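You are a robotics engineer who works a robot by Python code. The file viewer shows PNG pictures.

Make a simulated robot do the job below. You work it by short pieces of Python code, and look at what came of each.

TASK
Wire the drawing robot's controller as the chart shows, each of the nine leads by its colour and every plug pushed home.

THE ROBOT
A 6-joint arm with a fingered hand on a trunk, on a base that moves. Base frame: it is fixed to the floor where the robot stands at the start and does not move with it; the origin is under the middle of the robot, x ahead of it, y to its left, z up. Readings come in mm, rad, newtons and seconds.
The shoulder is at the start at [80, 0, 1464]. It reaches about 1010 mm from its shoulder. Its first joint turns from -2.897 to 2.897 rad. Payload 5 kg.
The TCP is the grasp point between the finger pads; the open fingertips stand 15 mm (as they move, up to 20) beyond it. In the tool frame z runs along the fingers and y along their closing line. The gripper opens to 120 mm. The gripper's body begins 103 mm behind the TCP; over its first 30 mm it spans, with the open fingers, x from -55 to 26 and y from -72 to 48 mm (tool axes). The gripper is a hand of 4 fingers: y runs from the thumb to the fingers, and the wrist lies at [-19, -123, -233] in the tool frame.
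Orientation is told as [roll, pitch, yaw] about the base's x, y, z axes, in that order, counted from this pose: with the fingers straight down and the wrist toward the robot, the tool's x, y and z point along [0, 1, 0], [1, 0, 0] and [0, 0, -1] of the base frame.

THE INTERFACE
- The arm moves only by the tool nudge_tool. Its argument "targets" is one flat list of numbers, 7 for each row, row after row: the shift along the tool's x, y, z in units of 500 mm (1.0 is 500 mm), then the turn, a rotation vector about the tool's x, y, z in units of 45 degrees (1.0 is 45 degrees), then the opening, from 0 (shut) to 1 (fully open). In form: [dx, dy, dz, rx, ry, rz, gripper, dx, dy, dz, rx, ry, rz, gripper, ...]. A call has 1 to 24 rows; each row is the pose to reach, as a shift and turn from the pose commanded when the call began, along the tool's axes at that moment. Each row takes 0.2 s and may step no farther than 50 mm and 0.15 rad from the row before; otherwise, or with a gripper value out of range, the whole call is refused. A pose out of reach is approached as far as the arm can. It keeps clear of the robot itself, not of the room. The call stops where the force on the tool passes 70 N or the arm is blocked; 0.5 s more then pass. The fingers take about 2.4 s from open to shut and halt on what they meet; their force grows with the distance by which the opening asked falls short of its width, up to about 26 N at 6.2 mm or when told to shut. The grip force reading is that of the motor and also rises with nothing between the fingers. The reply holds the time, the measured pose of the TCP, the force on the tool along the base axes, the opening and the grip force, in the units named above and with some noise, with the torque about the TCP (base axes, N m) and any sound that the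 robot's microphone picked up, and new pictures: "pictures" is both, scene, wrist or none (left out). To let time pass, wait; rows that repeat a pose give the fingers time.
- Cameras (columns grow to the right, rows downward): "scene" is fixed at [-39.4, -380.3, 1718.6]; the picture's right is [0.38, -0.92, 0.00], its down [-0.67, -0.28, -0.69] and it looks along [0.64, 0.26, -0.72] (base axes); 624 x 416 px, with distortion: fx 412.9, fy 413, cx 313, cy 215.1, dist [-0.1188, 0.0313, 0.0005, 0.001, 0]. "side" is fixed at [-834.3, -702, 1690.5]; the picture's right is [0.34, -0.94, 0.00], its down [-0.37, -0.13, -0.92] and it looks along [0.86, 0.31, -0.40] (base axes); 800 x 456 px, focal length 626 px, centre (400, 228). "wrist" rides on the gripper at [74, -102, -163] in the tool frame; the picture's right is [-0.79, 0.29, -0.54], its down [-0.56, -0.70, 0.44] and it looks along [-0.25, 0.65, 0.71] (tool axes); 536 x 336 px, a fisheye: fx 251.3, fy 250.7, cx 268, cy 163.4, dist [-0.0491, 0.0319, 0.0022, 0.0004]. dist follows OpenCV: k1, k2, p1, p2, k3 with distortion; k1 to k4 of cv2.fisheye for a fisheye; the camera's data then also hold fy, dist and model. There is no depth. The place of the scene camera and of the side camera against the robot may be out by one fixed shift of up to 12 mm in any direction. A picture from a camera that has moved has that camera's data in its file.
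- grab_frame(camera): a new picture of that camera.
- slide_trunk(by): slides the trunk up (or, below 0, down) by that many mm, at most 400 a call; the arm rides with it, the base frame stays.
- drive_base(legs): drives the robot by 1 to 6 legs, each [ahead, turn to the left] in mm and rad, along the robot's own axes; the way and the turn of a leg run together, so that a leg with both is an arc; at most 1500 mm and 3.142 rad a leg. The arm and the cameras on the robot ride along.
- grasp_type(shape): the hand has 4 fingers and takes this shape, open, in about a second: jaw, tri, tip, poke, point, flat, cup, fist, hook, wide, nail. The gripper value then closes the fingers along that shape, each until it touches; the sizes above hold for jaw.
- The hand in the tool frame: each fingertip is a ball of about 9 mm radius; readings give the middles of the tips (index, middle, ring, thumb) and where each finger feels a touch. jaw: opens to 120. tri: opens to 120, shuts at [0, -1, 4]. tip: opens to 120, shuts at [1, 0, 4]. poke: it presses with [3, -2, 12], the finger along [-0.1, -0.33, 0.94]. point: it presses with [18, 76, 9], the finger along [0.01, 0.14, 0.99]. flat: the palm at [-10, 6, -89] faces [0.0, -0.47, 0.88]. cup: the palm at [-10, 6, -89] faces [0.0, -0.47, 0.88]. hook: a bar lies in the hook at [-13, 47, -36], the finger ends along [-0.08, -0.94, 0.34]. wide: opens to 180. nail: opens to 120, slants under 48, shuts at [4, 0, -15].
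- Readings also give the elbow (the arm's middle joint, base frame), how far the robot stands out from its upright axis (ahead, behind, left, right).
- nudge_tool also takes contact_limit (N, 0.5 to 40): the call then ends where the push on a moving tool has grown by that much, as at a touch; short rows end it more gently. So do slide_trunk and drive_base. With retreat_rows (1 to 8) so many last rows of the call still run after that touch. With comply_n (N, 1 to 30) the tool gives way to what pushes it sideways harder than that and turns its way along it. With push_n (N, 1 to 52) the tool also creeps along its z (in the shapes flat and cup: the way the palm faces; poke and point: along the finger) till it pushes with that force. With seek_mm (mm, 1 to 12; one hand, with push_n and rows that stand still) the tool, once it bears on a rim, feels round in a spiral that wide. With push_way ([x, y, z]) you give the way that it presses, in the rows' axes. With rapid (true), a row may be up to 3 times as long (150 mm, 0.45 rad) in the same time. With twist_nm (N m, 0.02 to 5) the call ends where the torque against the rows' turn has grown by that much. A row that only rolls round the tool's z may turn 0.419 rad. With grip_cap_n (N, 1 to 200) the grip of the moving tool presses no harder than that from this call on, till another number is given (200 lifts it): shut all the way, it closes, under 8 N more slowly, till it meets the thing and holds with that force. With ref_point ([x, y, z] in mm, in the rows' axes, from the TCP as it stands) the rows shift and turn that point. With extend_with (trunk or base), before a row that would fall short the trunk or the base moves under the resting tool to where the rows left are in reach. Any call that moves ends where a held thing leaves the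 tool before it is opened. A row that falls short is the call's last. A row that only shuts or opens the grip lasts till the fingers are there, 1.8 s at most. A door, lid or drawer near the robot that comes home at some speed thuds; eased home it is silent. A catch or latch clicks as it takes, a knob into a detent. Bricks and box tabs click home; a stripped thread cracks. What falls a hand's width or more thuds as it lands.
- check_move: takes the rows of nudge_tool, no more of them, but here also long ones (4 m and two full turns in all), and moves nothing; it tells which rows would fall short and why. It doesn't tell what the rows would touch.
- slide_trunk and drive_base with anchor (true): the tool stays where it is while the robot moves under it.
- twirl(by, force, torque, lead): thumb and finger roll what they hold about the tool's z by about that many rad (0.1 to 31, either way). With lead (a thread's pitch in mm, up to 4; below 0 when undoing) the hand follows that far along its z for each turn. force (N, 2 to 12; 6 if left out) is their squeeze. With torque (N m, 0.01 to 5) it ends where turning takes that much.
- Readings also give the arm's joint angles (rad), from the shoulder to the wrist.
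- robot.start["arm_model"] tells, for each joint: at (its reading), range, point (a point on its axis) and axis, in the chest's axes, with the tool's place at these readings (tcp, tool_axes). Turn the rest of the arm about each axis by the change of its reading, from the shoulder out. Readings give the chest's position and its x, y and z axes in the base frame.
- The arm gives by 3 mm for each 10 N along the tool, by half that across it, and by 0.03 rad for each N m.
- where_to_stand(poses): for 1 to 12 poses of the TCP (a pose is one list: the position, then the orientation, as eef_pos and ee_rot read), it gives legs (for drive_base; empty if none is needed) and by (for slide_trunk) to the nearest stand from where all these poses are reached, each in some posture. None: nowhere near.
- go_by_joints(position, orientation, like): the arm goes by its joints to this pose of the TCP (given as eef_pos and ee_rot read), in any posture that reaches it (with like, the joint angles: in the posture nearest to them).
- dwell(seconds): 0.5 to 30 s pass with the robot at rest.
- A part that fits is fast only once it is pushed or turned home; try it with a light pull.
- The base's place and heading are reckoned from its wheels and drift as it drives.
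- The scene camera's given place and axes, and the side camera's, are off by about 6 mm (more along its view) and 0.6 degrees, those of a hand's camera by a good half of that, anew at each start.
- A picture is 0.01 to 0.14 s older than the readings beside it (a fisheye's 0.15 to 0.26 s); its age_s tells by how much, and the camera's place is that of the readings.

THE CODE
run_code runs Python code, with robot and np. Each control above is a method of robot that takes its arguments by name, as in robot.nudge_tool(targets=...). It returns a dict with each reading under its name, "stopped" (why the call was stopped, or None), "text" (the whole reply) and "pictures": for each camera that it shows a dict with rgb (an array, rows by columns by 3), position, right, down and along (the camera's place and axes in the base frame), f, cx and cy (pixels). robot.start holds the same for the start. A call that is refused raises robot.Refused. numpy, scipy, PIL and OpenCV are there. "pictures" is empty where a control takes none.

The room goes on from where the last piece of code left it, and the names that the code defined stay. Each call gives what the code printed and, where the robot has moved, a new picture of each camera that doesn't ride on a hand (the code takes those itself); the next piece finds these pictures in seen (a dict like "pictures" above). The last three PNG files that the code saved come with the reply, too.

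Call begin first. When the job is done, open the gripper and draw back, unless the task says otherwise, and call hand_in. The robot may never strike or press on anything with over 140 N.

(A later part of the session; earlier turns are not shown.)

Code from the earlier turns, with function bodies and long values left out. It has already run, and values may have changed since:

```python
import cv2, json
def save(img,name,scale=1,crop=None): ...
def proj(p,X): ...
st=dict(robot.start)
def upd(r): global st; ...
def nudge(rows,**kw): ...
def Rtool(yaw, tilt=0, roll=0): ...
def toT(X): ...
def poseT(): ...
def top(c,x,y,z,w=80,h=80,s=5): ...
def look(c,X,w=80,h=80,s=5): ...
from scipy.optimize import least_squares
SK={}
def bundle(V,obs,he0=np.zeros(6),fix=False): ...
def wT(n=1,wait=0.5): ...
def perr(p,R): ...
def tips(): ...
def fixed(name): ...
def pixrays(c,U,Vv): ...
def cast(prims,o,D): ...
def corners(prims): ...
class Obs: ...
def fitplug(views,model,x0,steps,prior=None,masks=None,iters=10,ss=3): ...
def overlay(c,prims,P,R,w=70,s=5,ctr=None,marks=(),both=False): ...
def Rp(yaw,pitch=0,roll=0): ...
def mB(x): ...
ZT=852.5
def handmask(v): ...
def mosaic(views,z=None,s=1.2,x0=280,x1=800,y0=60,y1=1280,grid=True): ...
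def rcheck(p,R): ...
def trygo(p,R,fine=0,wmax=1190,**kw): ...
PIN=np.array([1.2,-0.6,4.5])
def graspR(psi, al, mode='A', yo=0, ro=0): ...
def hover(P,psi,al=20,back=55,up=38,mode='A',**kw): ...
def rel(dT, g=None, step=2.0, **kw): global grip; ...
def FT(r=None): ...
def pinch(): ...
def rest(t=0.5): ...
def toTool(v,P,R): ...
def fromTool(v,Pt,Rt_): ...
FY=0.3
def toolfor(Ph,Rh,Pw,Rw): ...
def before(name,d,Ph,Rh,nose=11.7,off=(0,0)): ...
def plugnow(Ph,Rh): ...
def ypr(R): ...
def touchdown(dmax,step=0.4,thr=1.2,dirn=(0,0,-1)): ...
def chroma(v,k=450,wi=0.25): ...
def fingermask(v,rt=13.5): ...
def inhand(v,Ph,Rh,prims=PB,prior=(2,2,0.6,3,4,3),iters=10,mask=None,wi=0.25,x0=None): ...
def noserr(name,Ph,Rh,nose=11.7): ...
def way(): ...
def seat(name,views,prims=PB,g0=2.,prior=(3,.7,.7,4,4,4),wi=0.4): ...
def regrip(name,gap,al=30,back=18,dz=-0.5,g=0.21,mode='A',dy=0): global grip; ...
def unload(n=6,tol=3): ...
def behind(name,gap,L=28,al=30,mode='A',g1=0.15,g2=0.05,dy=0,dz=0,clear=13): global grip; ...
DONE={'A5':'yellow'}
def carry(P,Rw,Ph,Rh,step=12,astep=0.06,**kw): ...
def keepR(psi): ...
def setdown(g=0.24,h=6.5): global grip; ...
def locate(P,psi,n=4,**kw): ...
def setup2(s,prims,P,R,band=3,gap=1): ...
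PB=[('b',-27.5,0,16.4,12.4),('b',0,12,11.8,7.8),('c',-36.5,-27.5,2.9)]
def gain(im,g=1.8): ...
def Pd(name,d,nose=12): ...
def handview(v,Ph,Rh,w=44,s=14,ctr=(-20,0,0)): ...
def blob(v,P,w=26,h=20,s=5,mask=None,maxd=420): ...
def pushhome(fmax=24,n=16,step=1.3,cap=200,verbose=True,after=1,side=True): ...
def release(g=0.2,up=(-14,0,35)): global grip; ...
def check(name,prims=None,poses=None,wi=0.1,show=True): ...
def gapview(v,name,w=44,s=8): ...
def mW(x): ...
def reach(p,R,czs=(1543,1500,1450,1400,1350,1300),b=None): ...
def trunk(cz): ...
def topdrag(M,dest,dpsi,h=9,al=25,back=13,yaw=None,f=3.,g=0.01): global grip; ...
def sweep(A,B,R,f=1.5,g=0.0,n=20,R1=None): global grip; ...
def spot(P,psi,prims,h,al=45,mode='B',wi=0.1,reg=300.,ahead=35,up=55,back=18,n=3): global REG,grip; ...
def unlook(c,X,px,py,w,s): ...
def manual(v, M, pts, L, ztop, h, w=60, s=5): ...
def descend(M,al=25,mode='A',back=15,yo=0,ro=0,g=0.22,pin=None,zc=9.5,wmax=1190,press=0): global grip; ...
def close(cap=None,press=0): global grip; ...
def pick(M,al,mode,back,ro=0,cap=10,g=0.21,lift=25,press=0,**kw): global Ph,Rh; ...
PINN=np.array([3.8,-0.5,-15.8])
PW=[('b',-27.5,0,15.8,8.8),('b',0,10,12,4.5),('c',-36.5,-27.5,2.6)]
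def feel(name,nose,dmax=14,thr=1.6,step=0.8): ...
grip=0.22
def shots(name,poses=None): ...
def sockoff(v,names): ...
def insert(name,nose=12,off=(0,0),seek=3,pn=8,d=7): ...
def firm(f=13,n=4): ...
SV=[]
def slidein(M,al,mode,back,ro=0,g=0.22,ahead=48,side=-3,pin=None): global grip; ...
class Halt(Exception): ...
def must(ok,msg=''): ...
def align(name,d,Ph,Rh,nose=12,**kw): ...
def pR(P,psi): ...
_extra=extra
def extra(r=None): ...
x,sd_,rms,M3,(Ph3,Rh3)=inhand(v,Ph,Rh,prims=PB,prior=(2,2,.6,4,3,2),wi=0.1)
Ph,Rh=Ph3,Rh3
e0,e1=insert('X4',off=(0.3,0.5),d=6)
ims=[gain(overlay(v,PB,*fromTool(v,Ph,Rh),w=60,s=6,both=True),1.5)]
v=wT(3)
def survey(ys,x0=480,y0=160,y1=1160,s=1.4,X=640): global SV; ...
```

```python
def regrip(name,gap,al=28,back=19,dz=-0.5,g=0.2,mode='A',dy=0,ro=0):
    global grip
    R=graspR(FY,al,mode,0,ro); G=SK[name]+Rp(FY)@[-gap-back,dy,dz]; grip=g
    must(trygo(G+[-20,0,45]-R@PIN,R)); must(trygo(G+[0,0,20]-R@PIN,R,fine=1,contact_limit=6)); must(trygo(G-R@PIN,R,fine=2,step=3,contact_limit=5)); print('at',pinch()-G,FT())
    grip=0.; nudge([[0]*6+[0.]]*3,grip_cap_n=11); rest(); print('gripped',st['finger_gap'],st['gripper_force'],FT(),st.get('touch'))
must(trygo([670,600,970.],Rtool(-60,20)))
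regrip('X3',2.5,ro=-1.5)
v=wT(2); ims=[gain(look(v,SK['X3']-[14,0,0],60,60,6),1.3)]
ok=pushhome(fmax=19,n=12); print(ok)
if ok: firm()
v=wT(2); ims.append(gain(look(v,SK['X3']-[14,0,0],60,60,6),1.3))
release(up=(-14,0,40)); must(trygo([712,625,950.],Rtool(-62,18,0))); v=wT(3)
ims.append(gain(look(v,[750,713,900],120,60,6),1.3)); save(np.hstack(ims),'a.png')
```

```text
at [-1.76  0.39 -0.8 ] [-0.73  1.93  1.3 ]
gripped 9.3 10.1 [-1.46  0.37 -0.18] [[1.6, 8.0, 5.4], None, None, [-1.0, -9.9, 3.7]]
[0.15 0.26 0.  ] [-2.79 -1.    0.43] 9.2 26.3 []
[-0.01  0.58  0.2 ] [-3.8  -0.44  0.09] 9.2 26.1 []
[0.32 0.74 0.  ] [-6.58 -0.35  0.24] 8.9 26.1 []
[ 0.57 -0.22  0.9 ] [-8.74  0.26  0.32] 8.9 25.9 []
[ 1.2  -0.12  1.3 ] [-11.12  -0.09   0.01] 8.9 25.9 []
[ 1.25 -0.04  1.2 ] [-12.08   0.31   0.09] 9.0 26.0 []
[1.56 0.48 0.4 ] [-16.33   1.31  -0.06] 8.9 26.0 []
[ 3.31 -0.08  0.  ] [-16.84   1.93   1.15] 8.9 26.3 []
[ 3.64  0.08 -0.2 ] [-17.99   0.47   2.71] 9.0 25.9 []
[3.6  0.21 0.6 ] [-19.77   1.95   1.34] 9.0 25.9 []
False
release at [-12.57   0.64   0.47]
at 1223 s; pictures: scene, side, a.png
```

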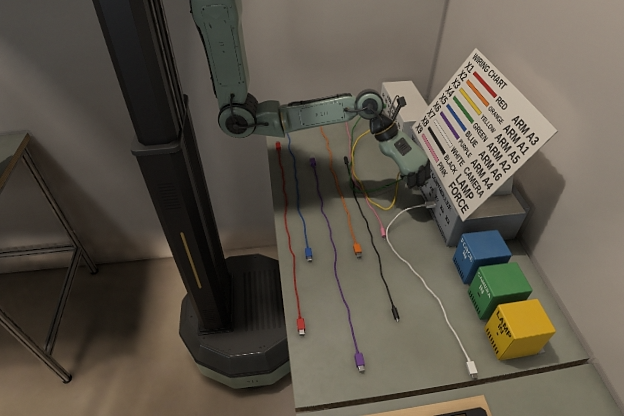

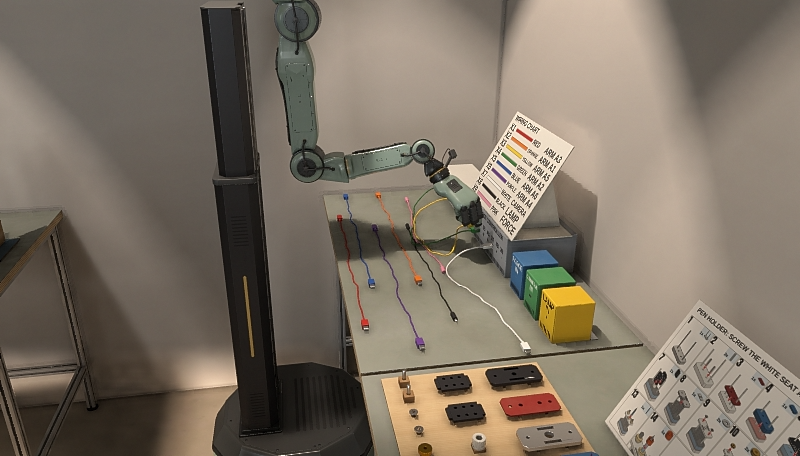

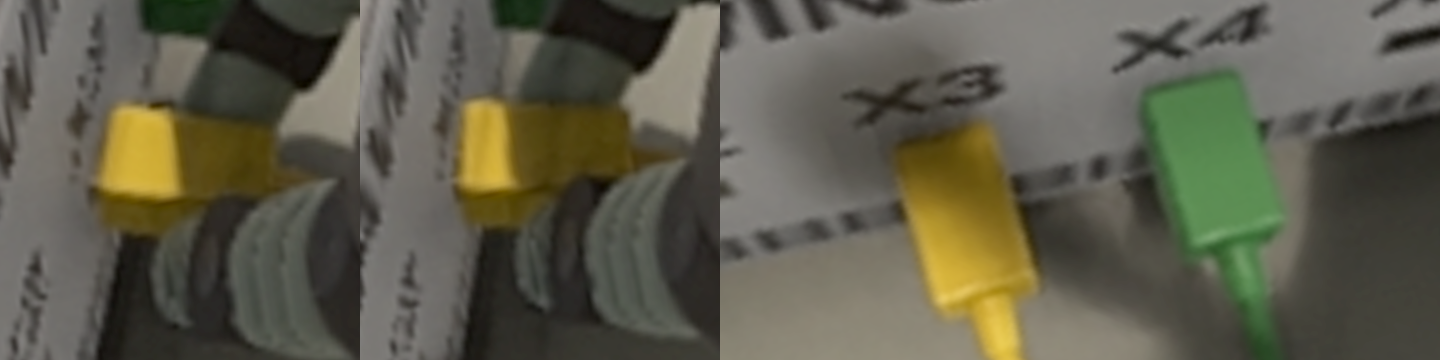

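```python
def downview(y,z=940,X=700):
    must(trygo([X,y-115,z],Rtool(-90,10))); return wT(5)
v=downview(722); print(v['position'])
im=gain(top(v,745,713,906,110,56,10),1.4).copy()
for xx_ in (762.4,734.7): cv2.line(im,(0,int((773-xx_)*10)),(1100,int((773-xx_)*10)),(255,0,0),1)
save(im,'a.png')
```

```text
[ 747.17  712.39 1115.9 ]
at 1226 s; pictures: scene, side, a.png
```

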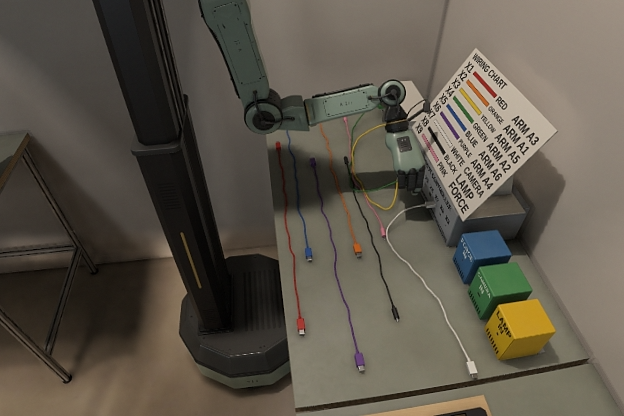

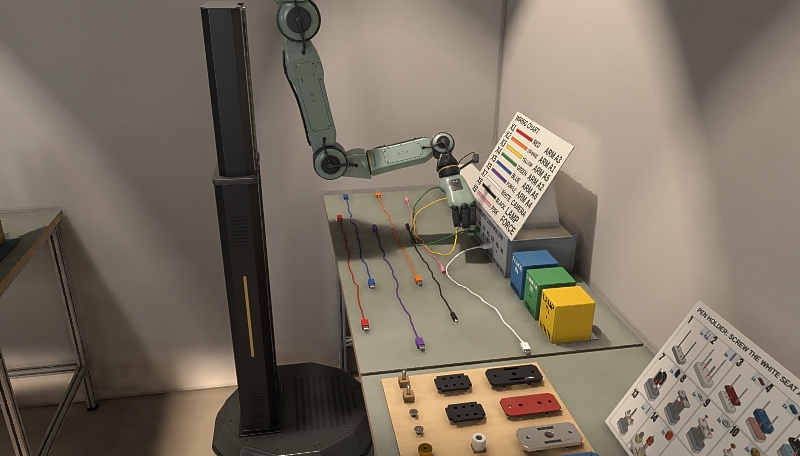

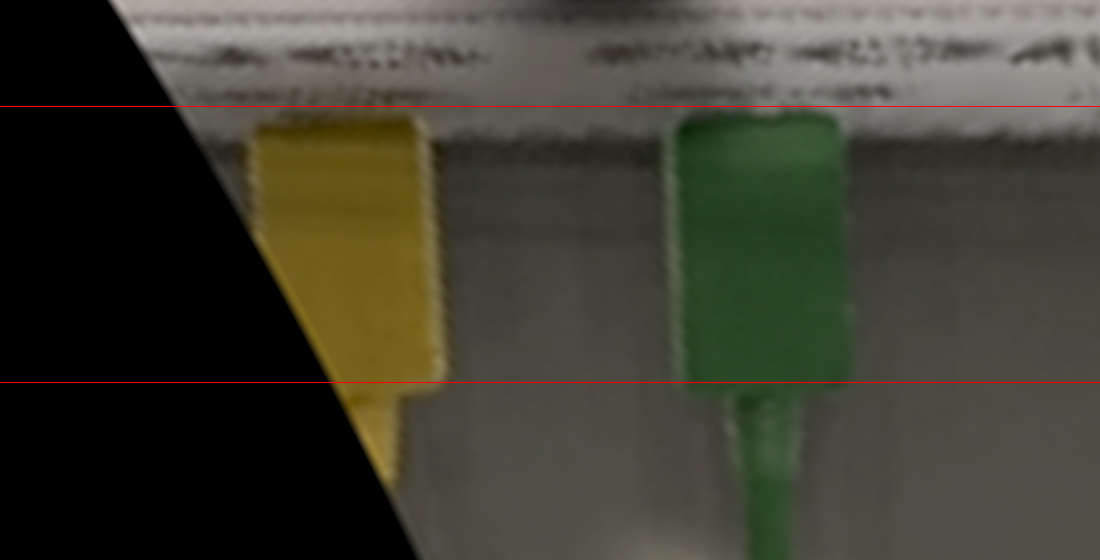

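```python
must(trygo([660,480,970.],Rtool(-40,10))); must(trygo([650,260,960.],graspR(-90,35,'B'))); trunk(1400)
def peek(P,psi,prims,h,al=45,mode='B',pin=None,g=0.21):
    global grip
    pin=PIN if pin is None else pin
    grip=g; R=graspR(psi,al,mode); a=Rp(psi)[:,0]; G=np.array([P[0],P[1],ZT+h])-a*15
    must(trygo(G+[0,0,32]-a*38-R@pin,R) if mode=='A' else trygo(G+[0,0,55]+a*25-R@pin,R))
    return wT(4)
def topimg(v,P,ztop,w=70,s=8,g=1.5):
    im=gain(top(v,P[0],P[1],ZT+ztop,w,w,s),g).copy(); global TOPV; TOPV=(P[0],P[1],w,s); return im
def t2w(px,py): x,y,w,s=TOPV; return np.array([x+w/2-(py+.5)/s,y+w/2-(px+.5)/s])
v=peek([700,97],-90,PW,4.4)
save(topimg(v,[700,108],8.8),'a.png')
```

```text
trunk 1399.5 None [649.47 262.71 960.2 ]
at 1236 s; pictures: scene, side, a.png
```

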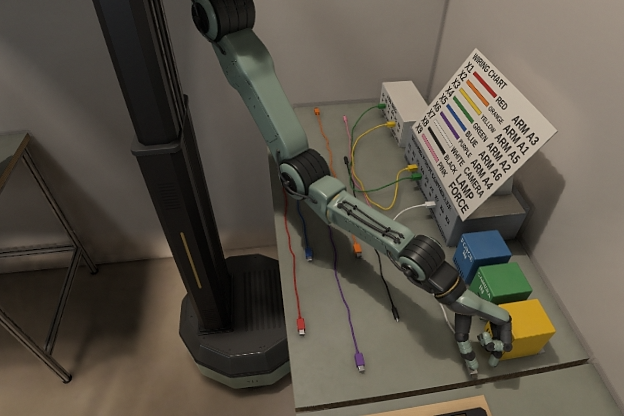

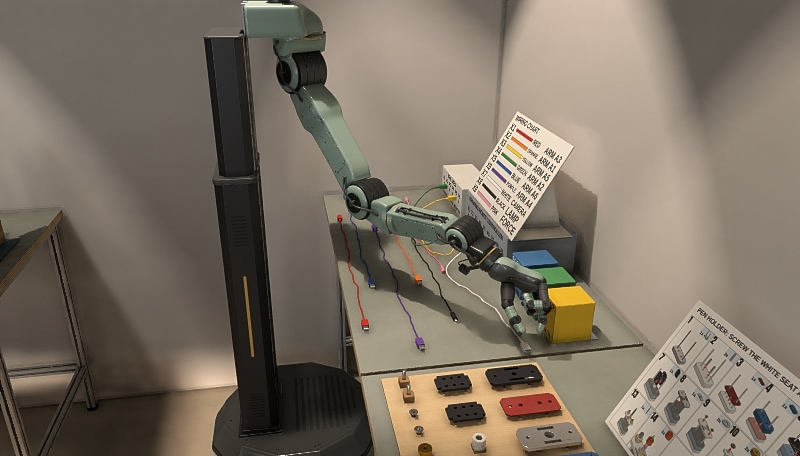

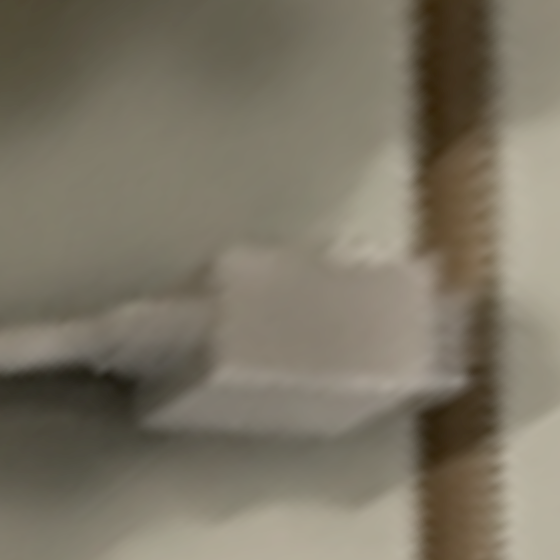

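```python
def fromtop(rear,front,prims,h):
    a=t2w(*rear); b=t2w(*front); d=b-a; psi=np.degrees(np.arctan2(d[1],d[0])); L=-prims[0][1]
    P=(a+b)/2+d/np.linalg.norm(d)*L/2; print('len',np.linalg.norm(d),'P',P,psi); return prims,np.array([P[0],P[1],ZT+h]),Rp(psi)
M=fromtop((215,312),(434,321),PW,4.4)
v2,im=pick(M,45,'B',15,ro=2.5,cap=8,g=0.21,press=0,lift=15); save(im,'a.png')
must(st['finger_gap']>10)
must(carry([675,150,885],Rp(-70),Ph,Rh,contact_limit=8)); must(carry([690,250,880],Rp(-15),Ph,Rh,contact_limit=8))
print(st['finger_gap'],st['gripper_force'],st['touch'])
P,psi=setdown(g=0.22); print(P,psi)
must(trygo([650,230,950.],Rtool(0,0))); must(trygo([640,230,930.],Rtool(-70,10))); v=wT(3)
save(mosaic([v],x0=560,x1=790,y0=140,y1=480,s=2.2),'b.png')
```

```text
len 27.398106686411747 P [694.81  88.64] -92.35329686610831
down [-1.46  1.18  0.21] [(864.1, 1.66), (864.0, 3.42)] [ 0.69 -0.56  2.38] tip z 9.986993000528969 9.435092231830708
gripped 14.1 3.8 [ 0.42 -0.07  1.08] [[1.6, 7.9, 4.8], None, None, [0.8, -10.6, 6.2]] []
lifted 14.1 4.2 [[2.0, 7.9, 5.0], None, None, [2.0, -9.7, 5.1]]
10.4 3.5 [[1.4, 8.5, 6.4], None, None, [1.3, -9.4, 5.1]]
set [676.27 252.75 861.56] (865.0, 2.72)
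[690.38 249.24 858.19] -14.88733771548238
at 1291 s; pictures: scene, side, a.png, b.png
```

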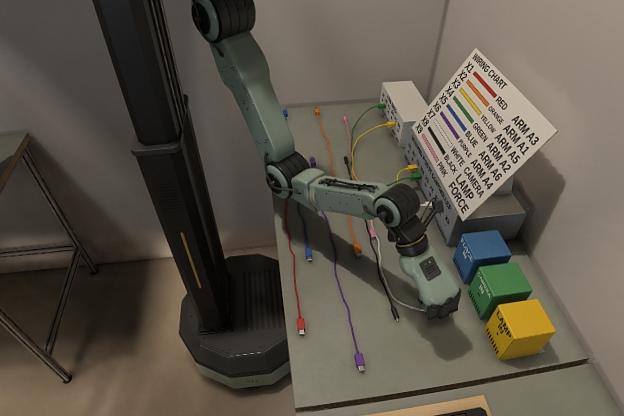

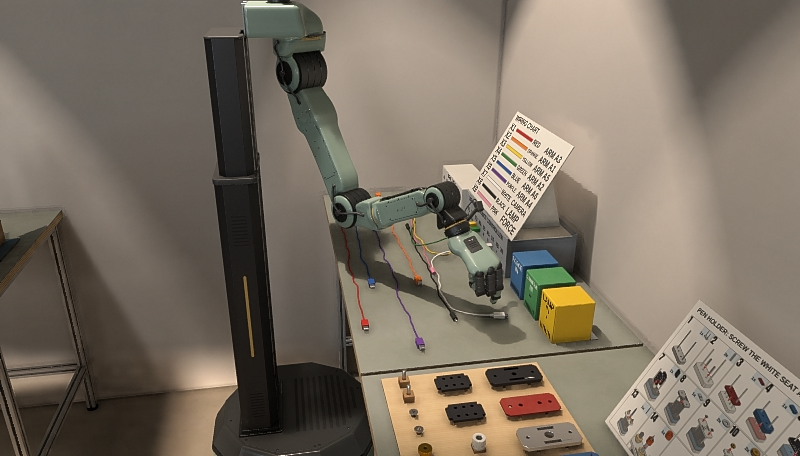

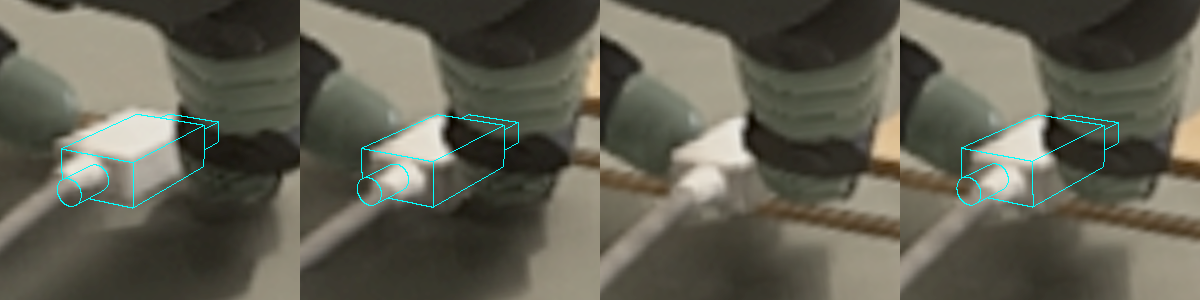

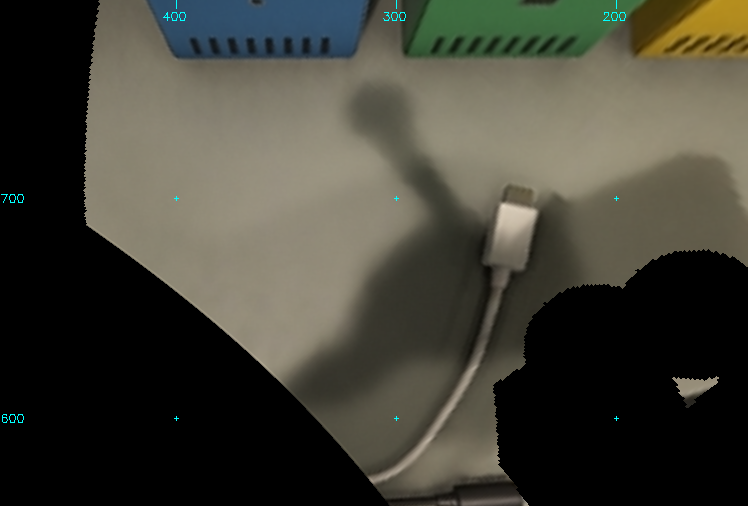

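```python
upd(robot.grasp_type(shape='nail'))
v=peek([695,244],-10,PW,4.4,al=13,mode='A',pin=PINN,g=0.215)
sockoff(v,['FORCE','CAMERA','LAMP'])
REG=1.; x,rms,M=locate([695,244],-10,views=[v],prims=PW,h=4.4,wi=1.,n=1); REG=300.; print(x,rms)
save(np.hstack([topimg(v,[682,246],8.8,w=60,s=7),gain(overlay(v,*M,w=60,s=7),1.5)]),'a.png')
```

```text
FORCE [ 0.    0.21 -0.33]
  CAMERA [ 0.   -2.17 -1.27]
  LAMP [ 0.   -3.8  -1.77]
[696.58 246.19  -8.7 ] [36.0]
at 1294 s; pictures: scene, side, a.png
```

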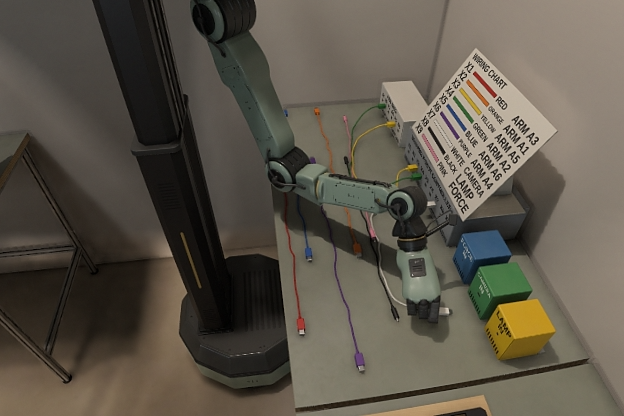

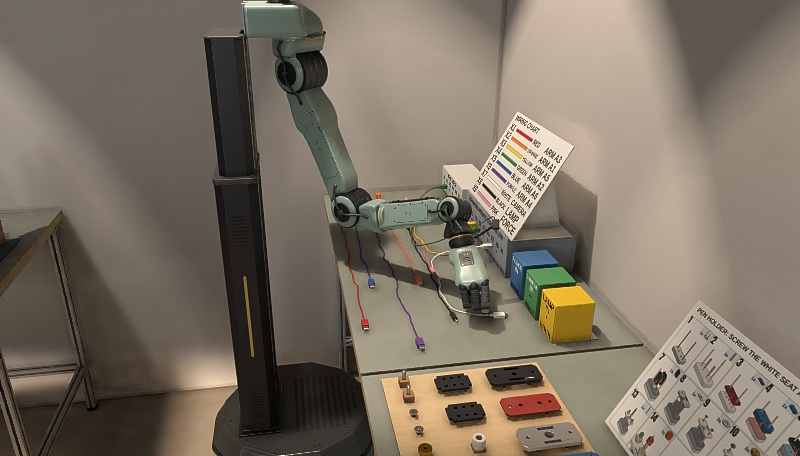

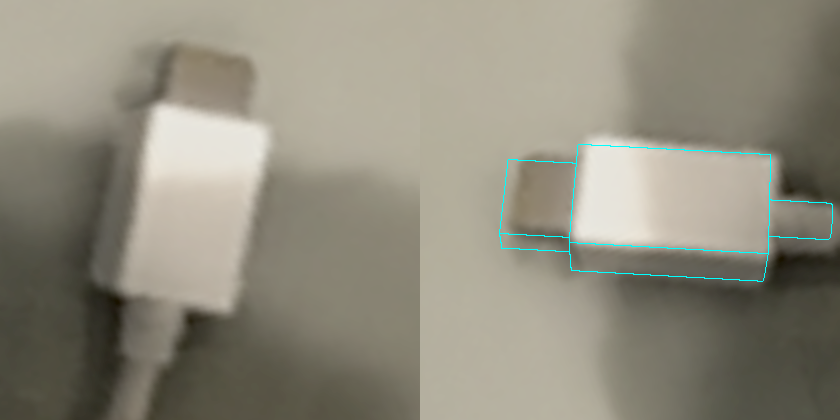

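```python
def reg(views,names,prior=3.):
    ob=[]
    for v in views:
        for k in names:
            if k in DONE: continue
            b=blob(v,SK[k],w=22,h=16)
            if b is not None: ob.append((v,k,b[0]))
    if not ob: return None
    f=lambda d:np.r_[np.ravel([(proj(v,SK[k]+d)-uv)/0.25 for v,k,uv in ob]),d/prior]
    s=least_squares(f,np.zeros(3)); sd=np.sqrt(np.diag(np.linalg.inv(s.jac.T@s.jac))); print('reg',[o[1] for o in ob],s.x,'sd',sd,'res',np.abs(s.fun[:-3]).max()*.25); return s.x
SK0={k:p.copy() for k,p in SK.items()}
d=reg([v],['FORCE','CAMERA','LAMP'])
M=fromtop((175,303),(214,114),PW,4.4)
def npick(M,al,back,g,cap=6,lift=24,ro=0,mode='A'):
    global Ph,Rh
    must(descend(M,al=al,mode=mode,back=back,g=g,pin=PINN,zc=7.5,press=1,ro=ro))
    v0=wT(2); close(cap=cap,press=3); v1=wT(2); Ph,Rh=toTool(v1,M[1],M[2])
    rel([0,0,lift],step=8); v2=wT(3); print('lifted',st['finger_gap'],st['gripper_force'],st.get('touch'))
    return v2,gain(np.hstack([overlay(v0,*M,w=60),overlay(v1,*M,w=60),overlay(v2,M[0],*fromTool(v2,Ph,Rh),w=60,both=True)]),1.5)
v2,im=npick(M,13,16,0.215); save(im,'a.png')
```

```text
reg ['FORCE', 'CAMERA', 'LAMP'] [-1.09 -0.02  1.59] sd [0.15 0.14 0.26] res 0.4845243334918763
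len 27.568837776129236 P [695.61 245.36] -11.659292653522966
down [ 0.87 -0.82  1.19] [(844.5, -0.15), (844.9, 3.1)] [-0.36  0.66  3.26] tip z 8.126460146212366 9.244935490083321
gripped 13.5 6.5 [0.47 0.31 2.91] [[4.8, 7.4, -13.3], None, None, [2.0, -9.4, -14.1]] []
lifted 13.1 3.4 [[3.9, 7.2, -14.1], None, None, [3.2, -10.1, -16.6]]
at 1314 s; pictures: scene, side, a.png
```

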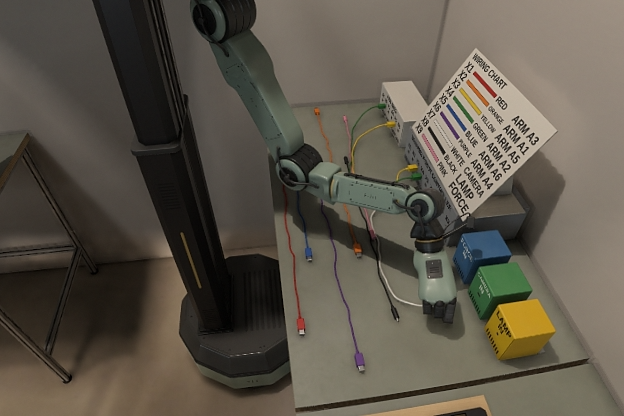

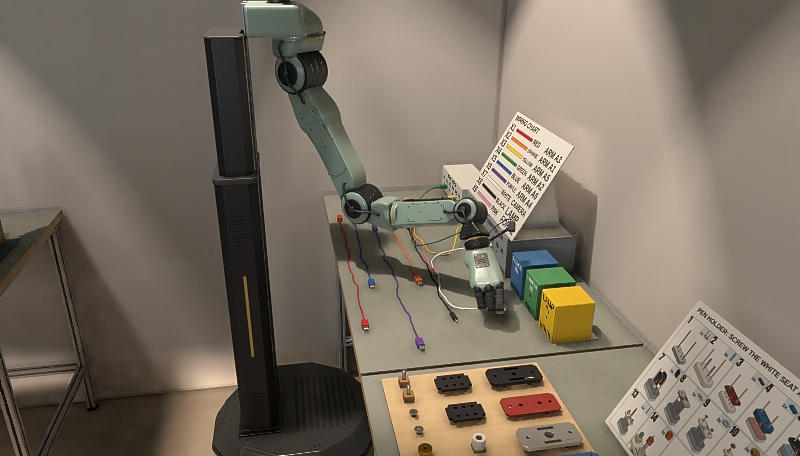

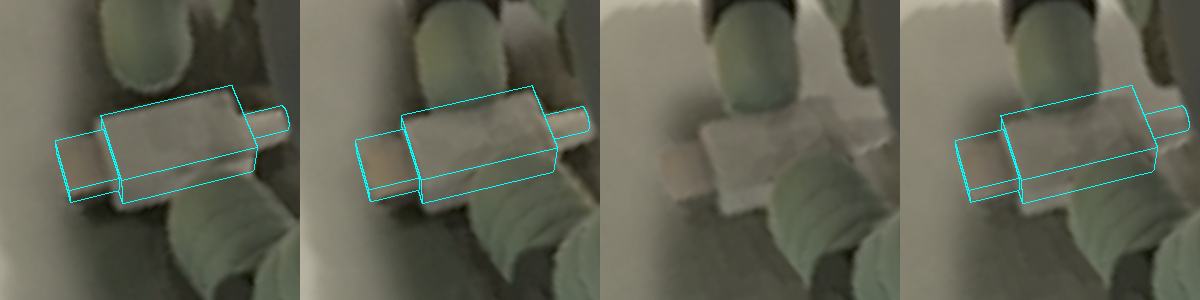

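```python
must(carry(Pd('CAMERA',75,10),Rp(FY),Ph,Rh,fine=1,contact_limit=6)); va=wT(3)
must(carry(Pd('CAMERA',55,10),Rp(FY),Ph,Rh,fine=1,contact_limit=6)); v=wT(4)
d1=reg([va],['FORCE','CAMERA','LAMP']); d2=reg([v],['FORCE','CAMERA','LAMP'])
REG=1.; x,sd_,rms,M3,(Ph3,Rh3)=inhand(v,Ph,Rh,prims=PW,prior=(2,2,.6,3,3,2),wi=1.); REG=300.; print(x,rms,st['finger_gap'],st['gripper_force'],st['touch'])
save(gain(np.hstack([overlay(v,PW,*fromTool(v,Ph,Rh),w=60,s=7,both=True),overlay(v,*M3,w=60,s=7)]),1.5),'a.png')
```

```text
reg ['FORCE', 'CAMERA'] [-0.83 -0.97 -0.21] sd [0.2  0.17 0.45] res 0.23828714789777905
[ 1.8   3.29  0.29  5.6   2.85 -0.4 ] [20.5] 12.4 3.3 [[5.4, 6.6, -13.9], None, None, [3.5, -10.4, -15.5]]
at 1321 s; pictures: scene, side, a.png
```

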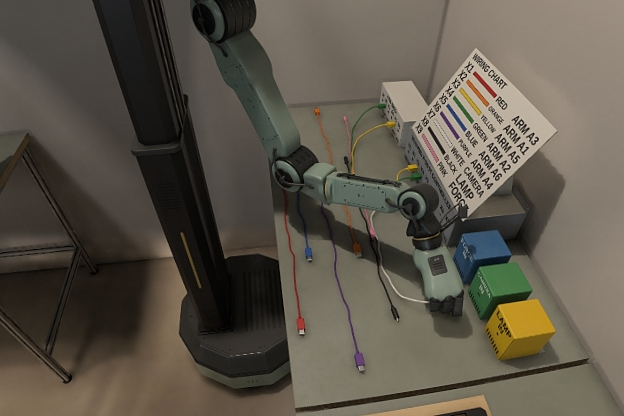

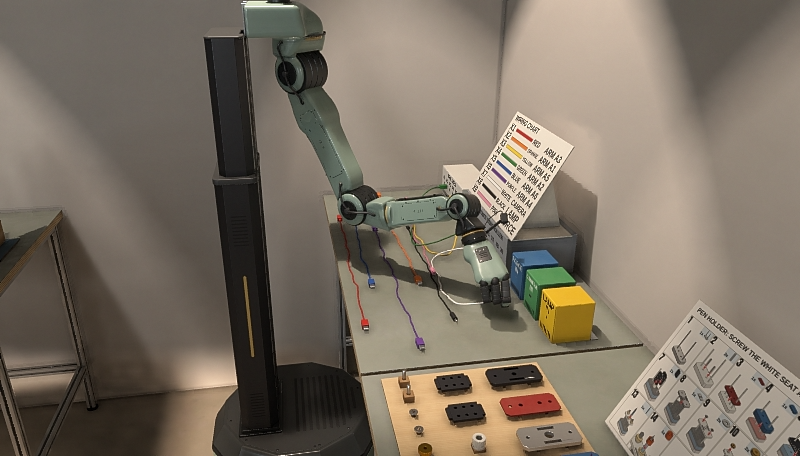

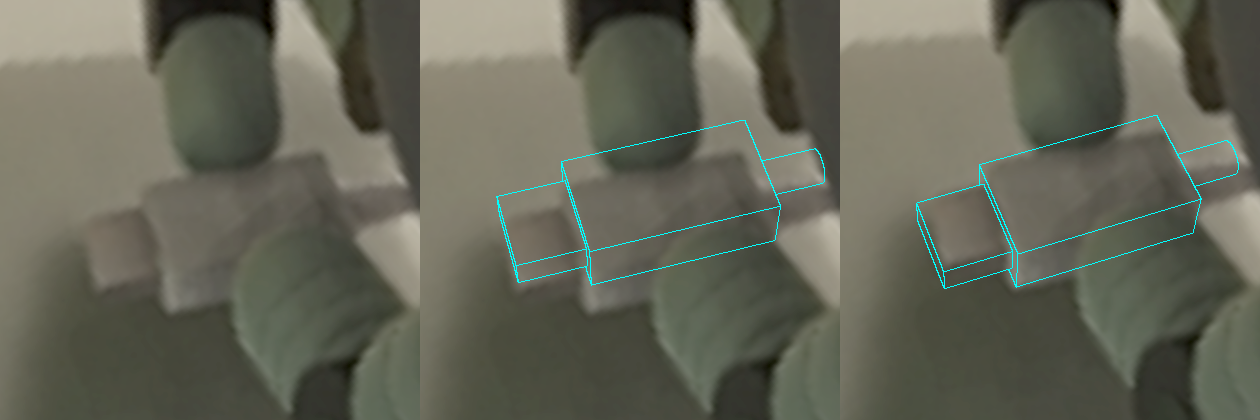

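```python
def clickfit(v,Ph,Rh,pts,w=60,s=7,prior=(2,2,1,3,3,2),sig=0.4):
    P0,R0_=fromTool(v,Ph,Rh); X=P0+R0_@[-8,0,0]; piv=np.array([-14,0,0.]); rs=[unlook(v,X,px,py,w,s) for _,(px,py) in pts]
    def mod(x):
        R=R0_@Rp(x[3],x[4],x[5]); return P0+R0_@(piv+x[:3])-R@piv,R
    def f(x):
        P,R=mod(x); return np.r_[np.ravel([np.cross(P+R@np.array(m,float)-o,d)/sig for (m,_),(o,d) in zip(pts,rs)]),x/np.array(prior)]
    s_=least_squares(f,np.zeros(6)); P,R=mod(s_.x); print('clickfit',s_.x,np.abs(s_.fun[:-6]).max()*sig); return toTool(v,P,R)
Ph3,Rh3=clickfit(v,Ph,Rh,[((0,-7.9,4.4),(143,190)),((-27.5,-7.9,4.4),(322,153)),((0,7.9,-4.4),(168,312)),((9,-6,2.2),(85,218)),((9,6,2.2),(101,286))])
ims=[gain(overlay(v,PW,*fromTool(v,Ph3,Rh3),w=60,s=6),1.5)]
Ph,Rh=Ph3,Rh3; SK['CAMERA']=SK0['CAMERA']+[-0.9,-0.8,0.2]
must(carry(Pd('CAMERA',12,10),Rp(FY,1),Ph,Rh,fine=1,contact_limit=6))
print(align('CAMERA',5,Ph,Rh,10,n=3,tol=.5)); feel('CAMERA',10)
v=wT(3); ims.append(gain(overlay(v,PW,*fromTool(v,Ph,Rh),w=60,s=6,both=True),1.5)); save(np.hstack(ims),'a.png')
```

```text
clickfit [ 1.13  3.96 -1.54 -0.35  3.15  1.37] 0.4867870795000613
[-4.12 -0.26 -0.1 ]
feel [ 1.25 -0.89 -0.7 ] [-2.19  0.32  0.12] 12.8 5.0 [-0.01, 0.01, 0.02]
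at 1338 s; pictures: scene, side, a.png
```

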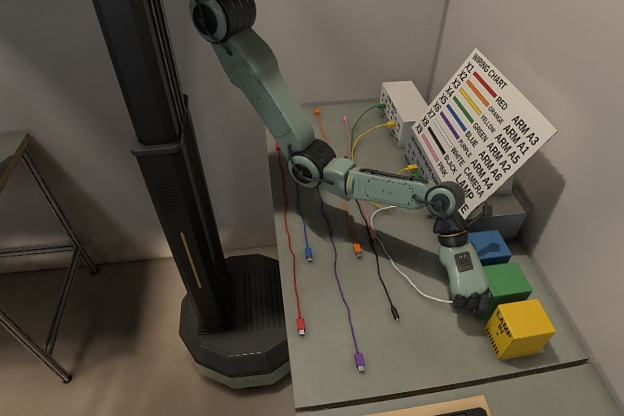

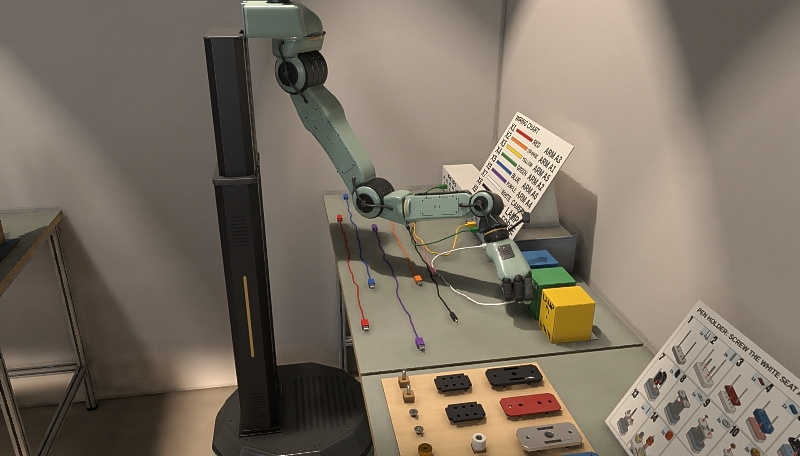

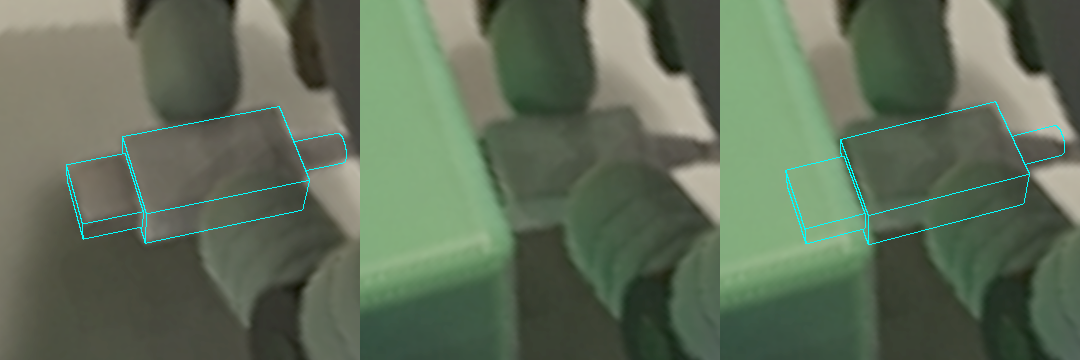

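```python
nudge([[0]*6+[grip]]*3,grip_cap_n=12); rest(); print(st['finger_gap'],st['gripper_force'],st['touch'])
r=nudge([[0]*6+[grip]]*6,push_n=4,seek_mm=2.5,push_way=way()); print(extra())
rest(); print(noserr('CAMERA',Ph,Rh,10),FT(),st['finger_gap'],st['gripper_force'],st.get('touch'),st['torque'])
v=wT(3); save(gain(overlay(v,PW,*fromTool(v,Ph,Rh),w=60,s=7,both=True),1.5),'a.png')
```

```text
9.6 11.9 [[3.0, 6.2, -11.2], None, None, [1.0, -9.7, -12.2]]
['the tool went since the first touch: [2.4, -3.9, -3.8]']
[ 6.84 -0.48 -3.7 ] [-3.66 -0.67 -0.15] 8.7 11.7 [[1.6, 7.0, -6.9], None, None, [-0.8, -11.3, -7.5]] [-0.04, -0.02, 0.02]
at 1357 s; pictures: scene, side, a.png
```

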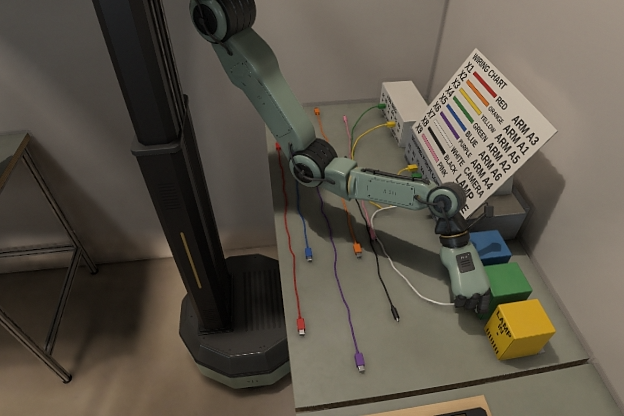

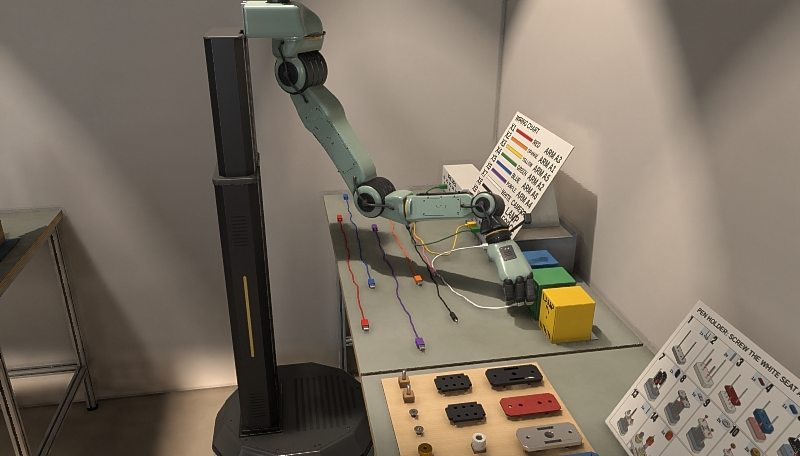

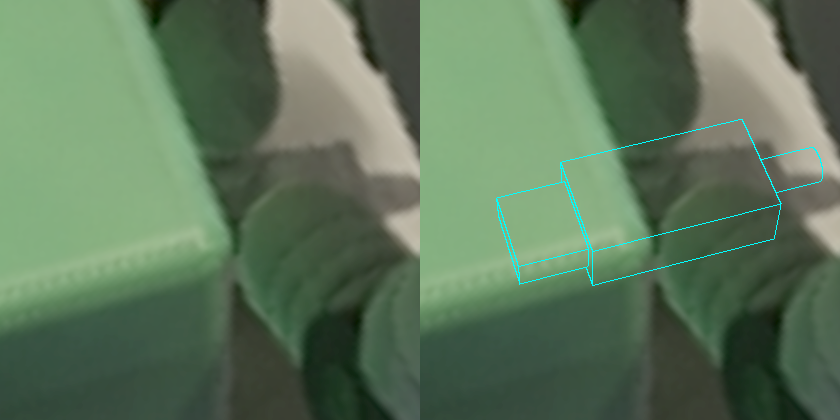

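```python
rel([-14,0,0],step=2); v=wT(3); ims=[gain(overlay(v,PW,*fromTool(v,Ph,Rh),w=60,s=6,both=True),1.5)]; print(st['finger_gap'],st['gripper_force'],st.get('touch'))
rel([-40,0,-22],step=4); print(st['finger_gap'],st.get('touch'),pinch())
print(touchdown(22,1.2,thr=1.5)[-1],pinch()); grip=0.215; nudge([[0]*6+[grip]]*2); rel([0,0,25],step=5)
v=peek([700,254],0,PW,4.4,al=13,mode='A',pin=PINN,g=0.215); d=reg([v],['FORCE','CAMERA','LAMP'])
ims.append(topimg(v,[690,254],8.8,w=60,s=6)); save(np.hstack(ims),'a.png')
```

```text
8.6 5.8 [[0.5, 6.8, -7.2], None, None, [-0.5, -10.4, -6.5]]
8.6 [[1.6, 6.0, -8.0], None, None, [-1.3, -10.6, -5.4]] [693.52 250.24 878.04]
(851.0, 2.91) [692.24 250.59 866.46]
reg ['FORCE', 'CAMERA', 'LAMP'] [ 1.09 -0.31 -0.85] sd [0.17 0.16 0.28] res 0.45476082350398883
at 1377 s; pictures: scene, side, a.png
```

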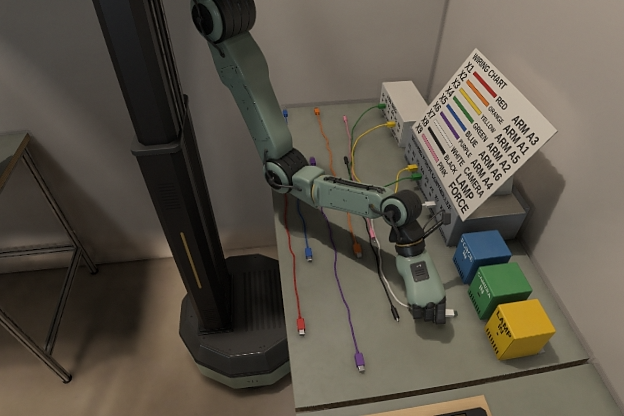

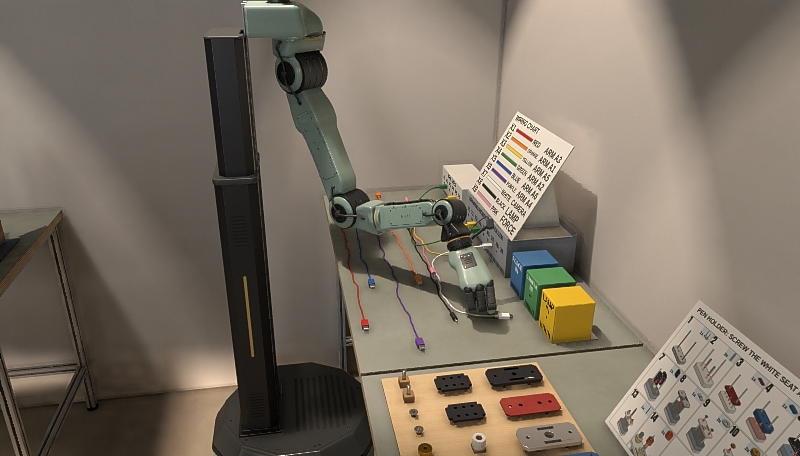

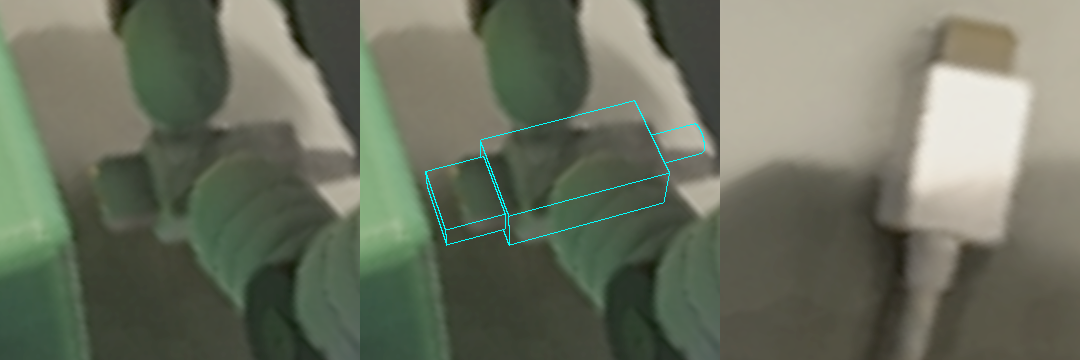

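```python
SK['CAMERA']=SK0['CAMERA'].copy()
R=graspR(0,5); base=np.array([650,254,920.])-R@PINN
must(trygo(base,R))
for dv in ([-25,0,0],[25,0,0],[0,25,0],[0,-25,0],[0,0,25],[-25,0,0]):
    rel(dv,step=10); rel(-np.array(dv),step=5); v=wT(3,wait=0.8); print(dv,poseT()[0]-base,end=' '); reg([v],['FORCE','CAMERA','LAMP'])
```

```text
[-25, 0, 0] [-2.01 -0.21  1.87] reg ['FORCE'] [-1.16  1.09 -0.37] sd [0.93 0.18 2.86] res 0.007380467846076044
[25, 0, 0] [-1.52  0.43  2.07] reg ['FORCE', 'CAMERA', 'LAMP'] [-0.18 -0.68 -1.01] sd [0.15 0.17 0.34] res 0.2922087606301318
[0, 25, 0] [-1.54  0.2   0.97] reg ['FORCE'] [-0.99  0.8  -0.32] sd [0.93 0.18 2.86] res 0.005738765119360778
[0, -25, 0] [-1.86  0.05  0.97] reg ['FORCE', 'CAMERA'] [-0.66  0.09 -0.64] sd [0.2  0.18 0.49] res 0.10998709083406766
[0, 0, 25] [-1.39  0.46  2.67] reg ['FORCE', 'CAMERA', 'LAMP'] [-0.76 -1.11  0.11] sd [0.15 0.17 0.34] res 0.20467210858987528
[-25, 0, 0] [-2.26  0.75  1.87] reg ['FORCE', 'CAMERA', 'LAMP'] [-0.44 -0.78  0.22] sd [0.15 0.17 0.34] res 0.32847860071862556
at 1398 s; pictures: scene, side
```

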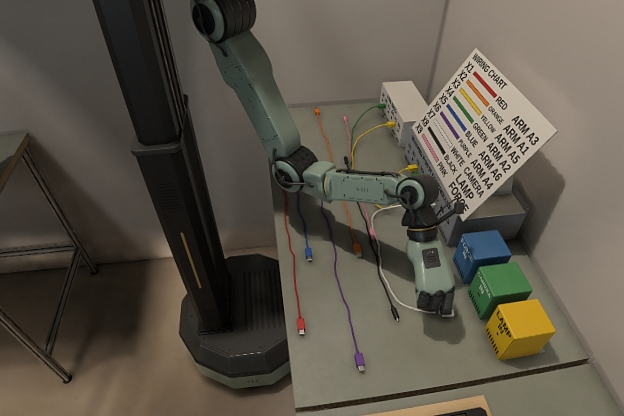

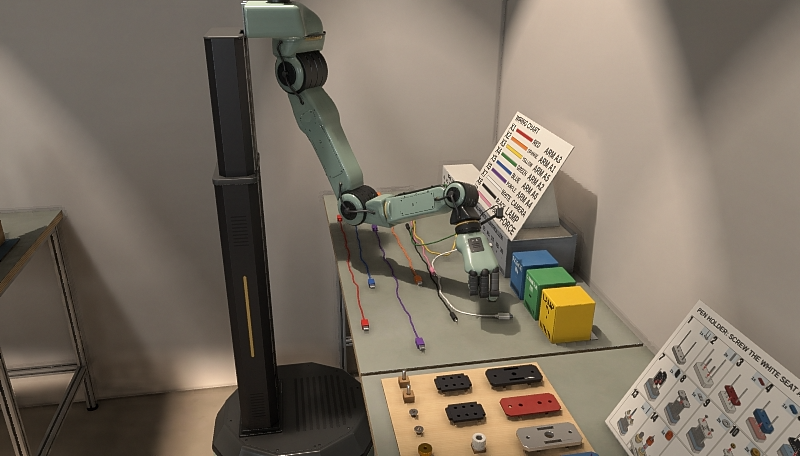

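```python
SK['CAMERA']=SK0['CAMERA']+[-0.5,-0.6,0.2]
v=peek([706,250],-10,PW,4.4,al=3,mode='A',pin=PINN,g=0.215)
im=topimg(v,[695,252],8.8,w=60,s=7)
g_=cv2.GaussianBlur(im.astype(np.float32).mean(2),(0,0),1.5)
save(im,'a.png')
```

```text
at 1399 s; pictures: scene, side, a.png
```

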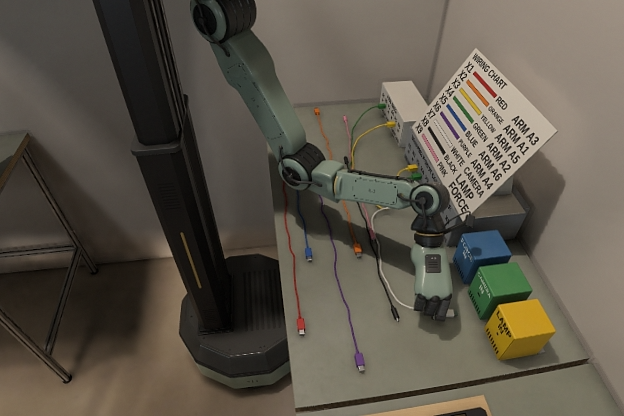

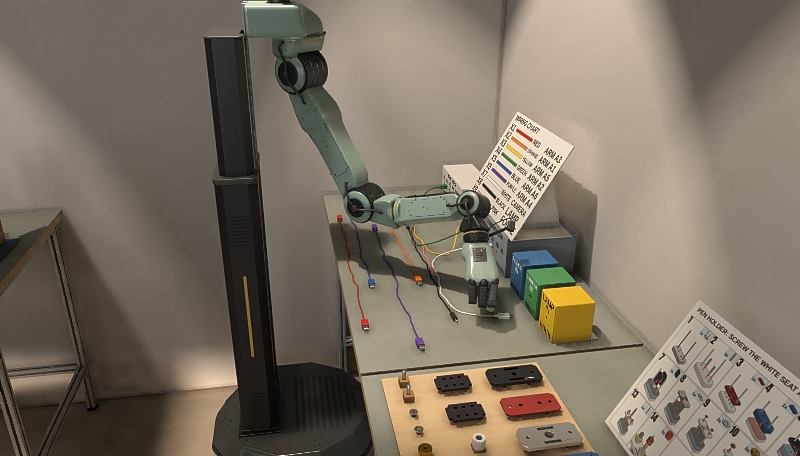

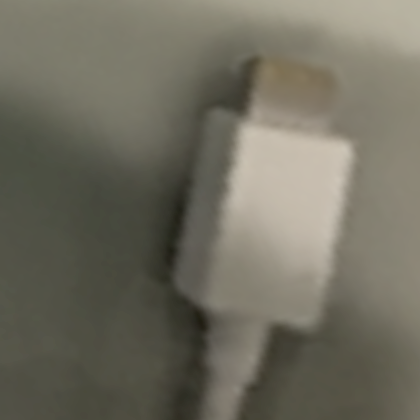

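```python
M=fromtop((264,319),(299,132),PW,4.4)
v2,im=npick(M,1,17,0.215,cap=6,ro=1); save(im,'a.png'); print(st['fingertips'],Ph,Rh[:,0])
T=[]
for i in range(8): rest(); T.append([st['touch'][0],st['touch'][3]])
print(np.mean(T,0),st['gripper_force'])
```

```text
len 27.178172514436785 P [706.23 239.18] -10.60115486365213
down [ 0.2  -0.35 -0.88] [(842.3, 0.55), (842.7, 2.09)] [-0.48  0.57  2.01] tip z 5.248715738581154 7.993179130860881
gripped 12.5 5.3 [-0.74 -0.51  3.04] [[6.3, 9.5, -10.8], None, None, [3.0, -9.6, -17.8]] []
lifted 12.1 6.3 [[4.1, 7.6, -15.5], None, None, [3.7, -10.1, -15.7]]
[[4.7, 14.3, -14.8], [-10.2, -2.6, -69.8], [-33.2, -5.3, -78.0], [3.4, -18.0, -16.5]] [ 21.05  -0.85 -14.19] [ 1.   -0.01  0.02]
[[  4.19   7.09 -14.18]
 [  2.92 -10.19 -15.9 ]] 6.0
at 1424 s; pictures: scene, side, a.png
```

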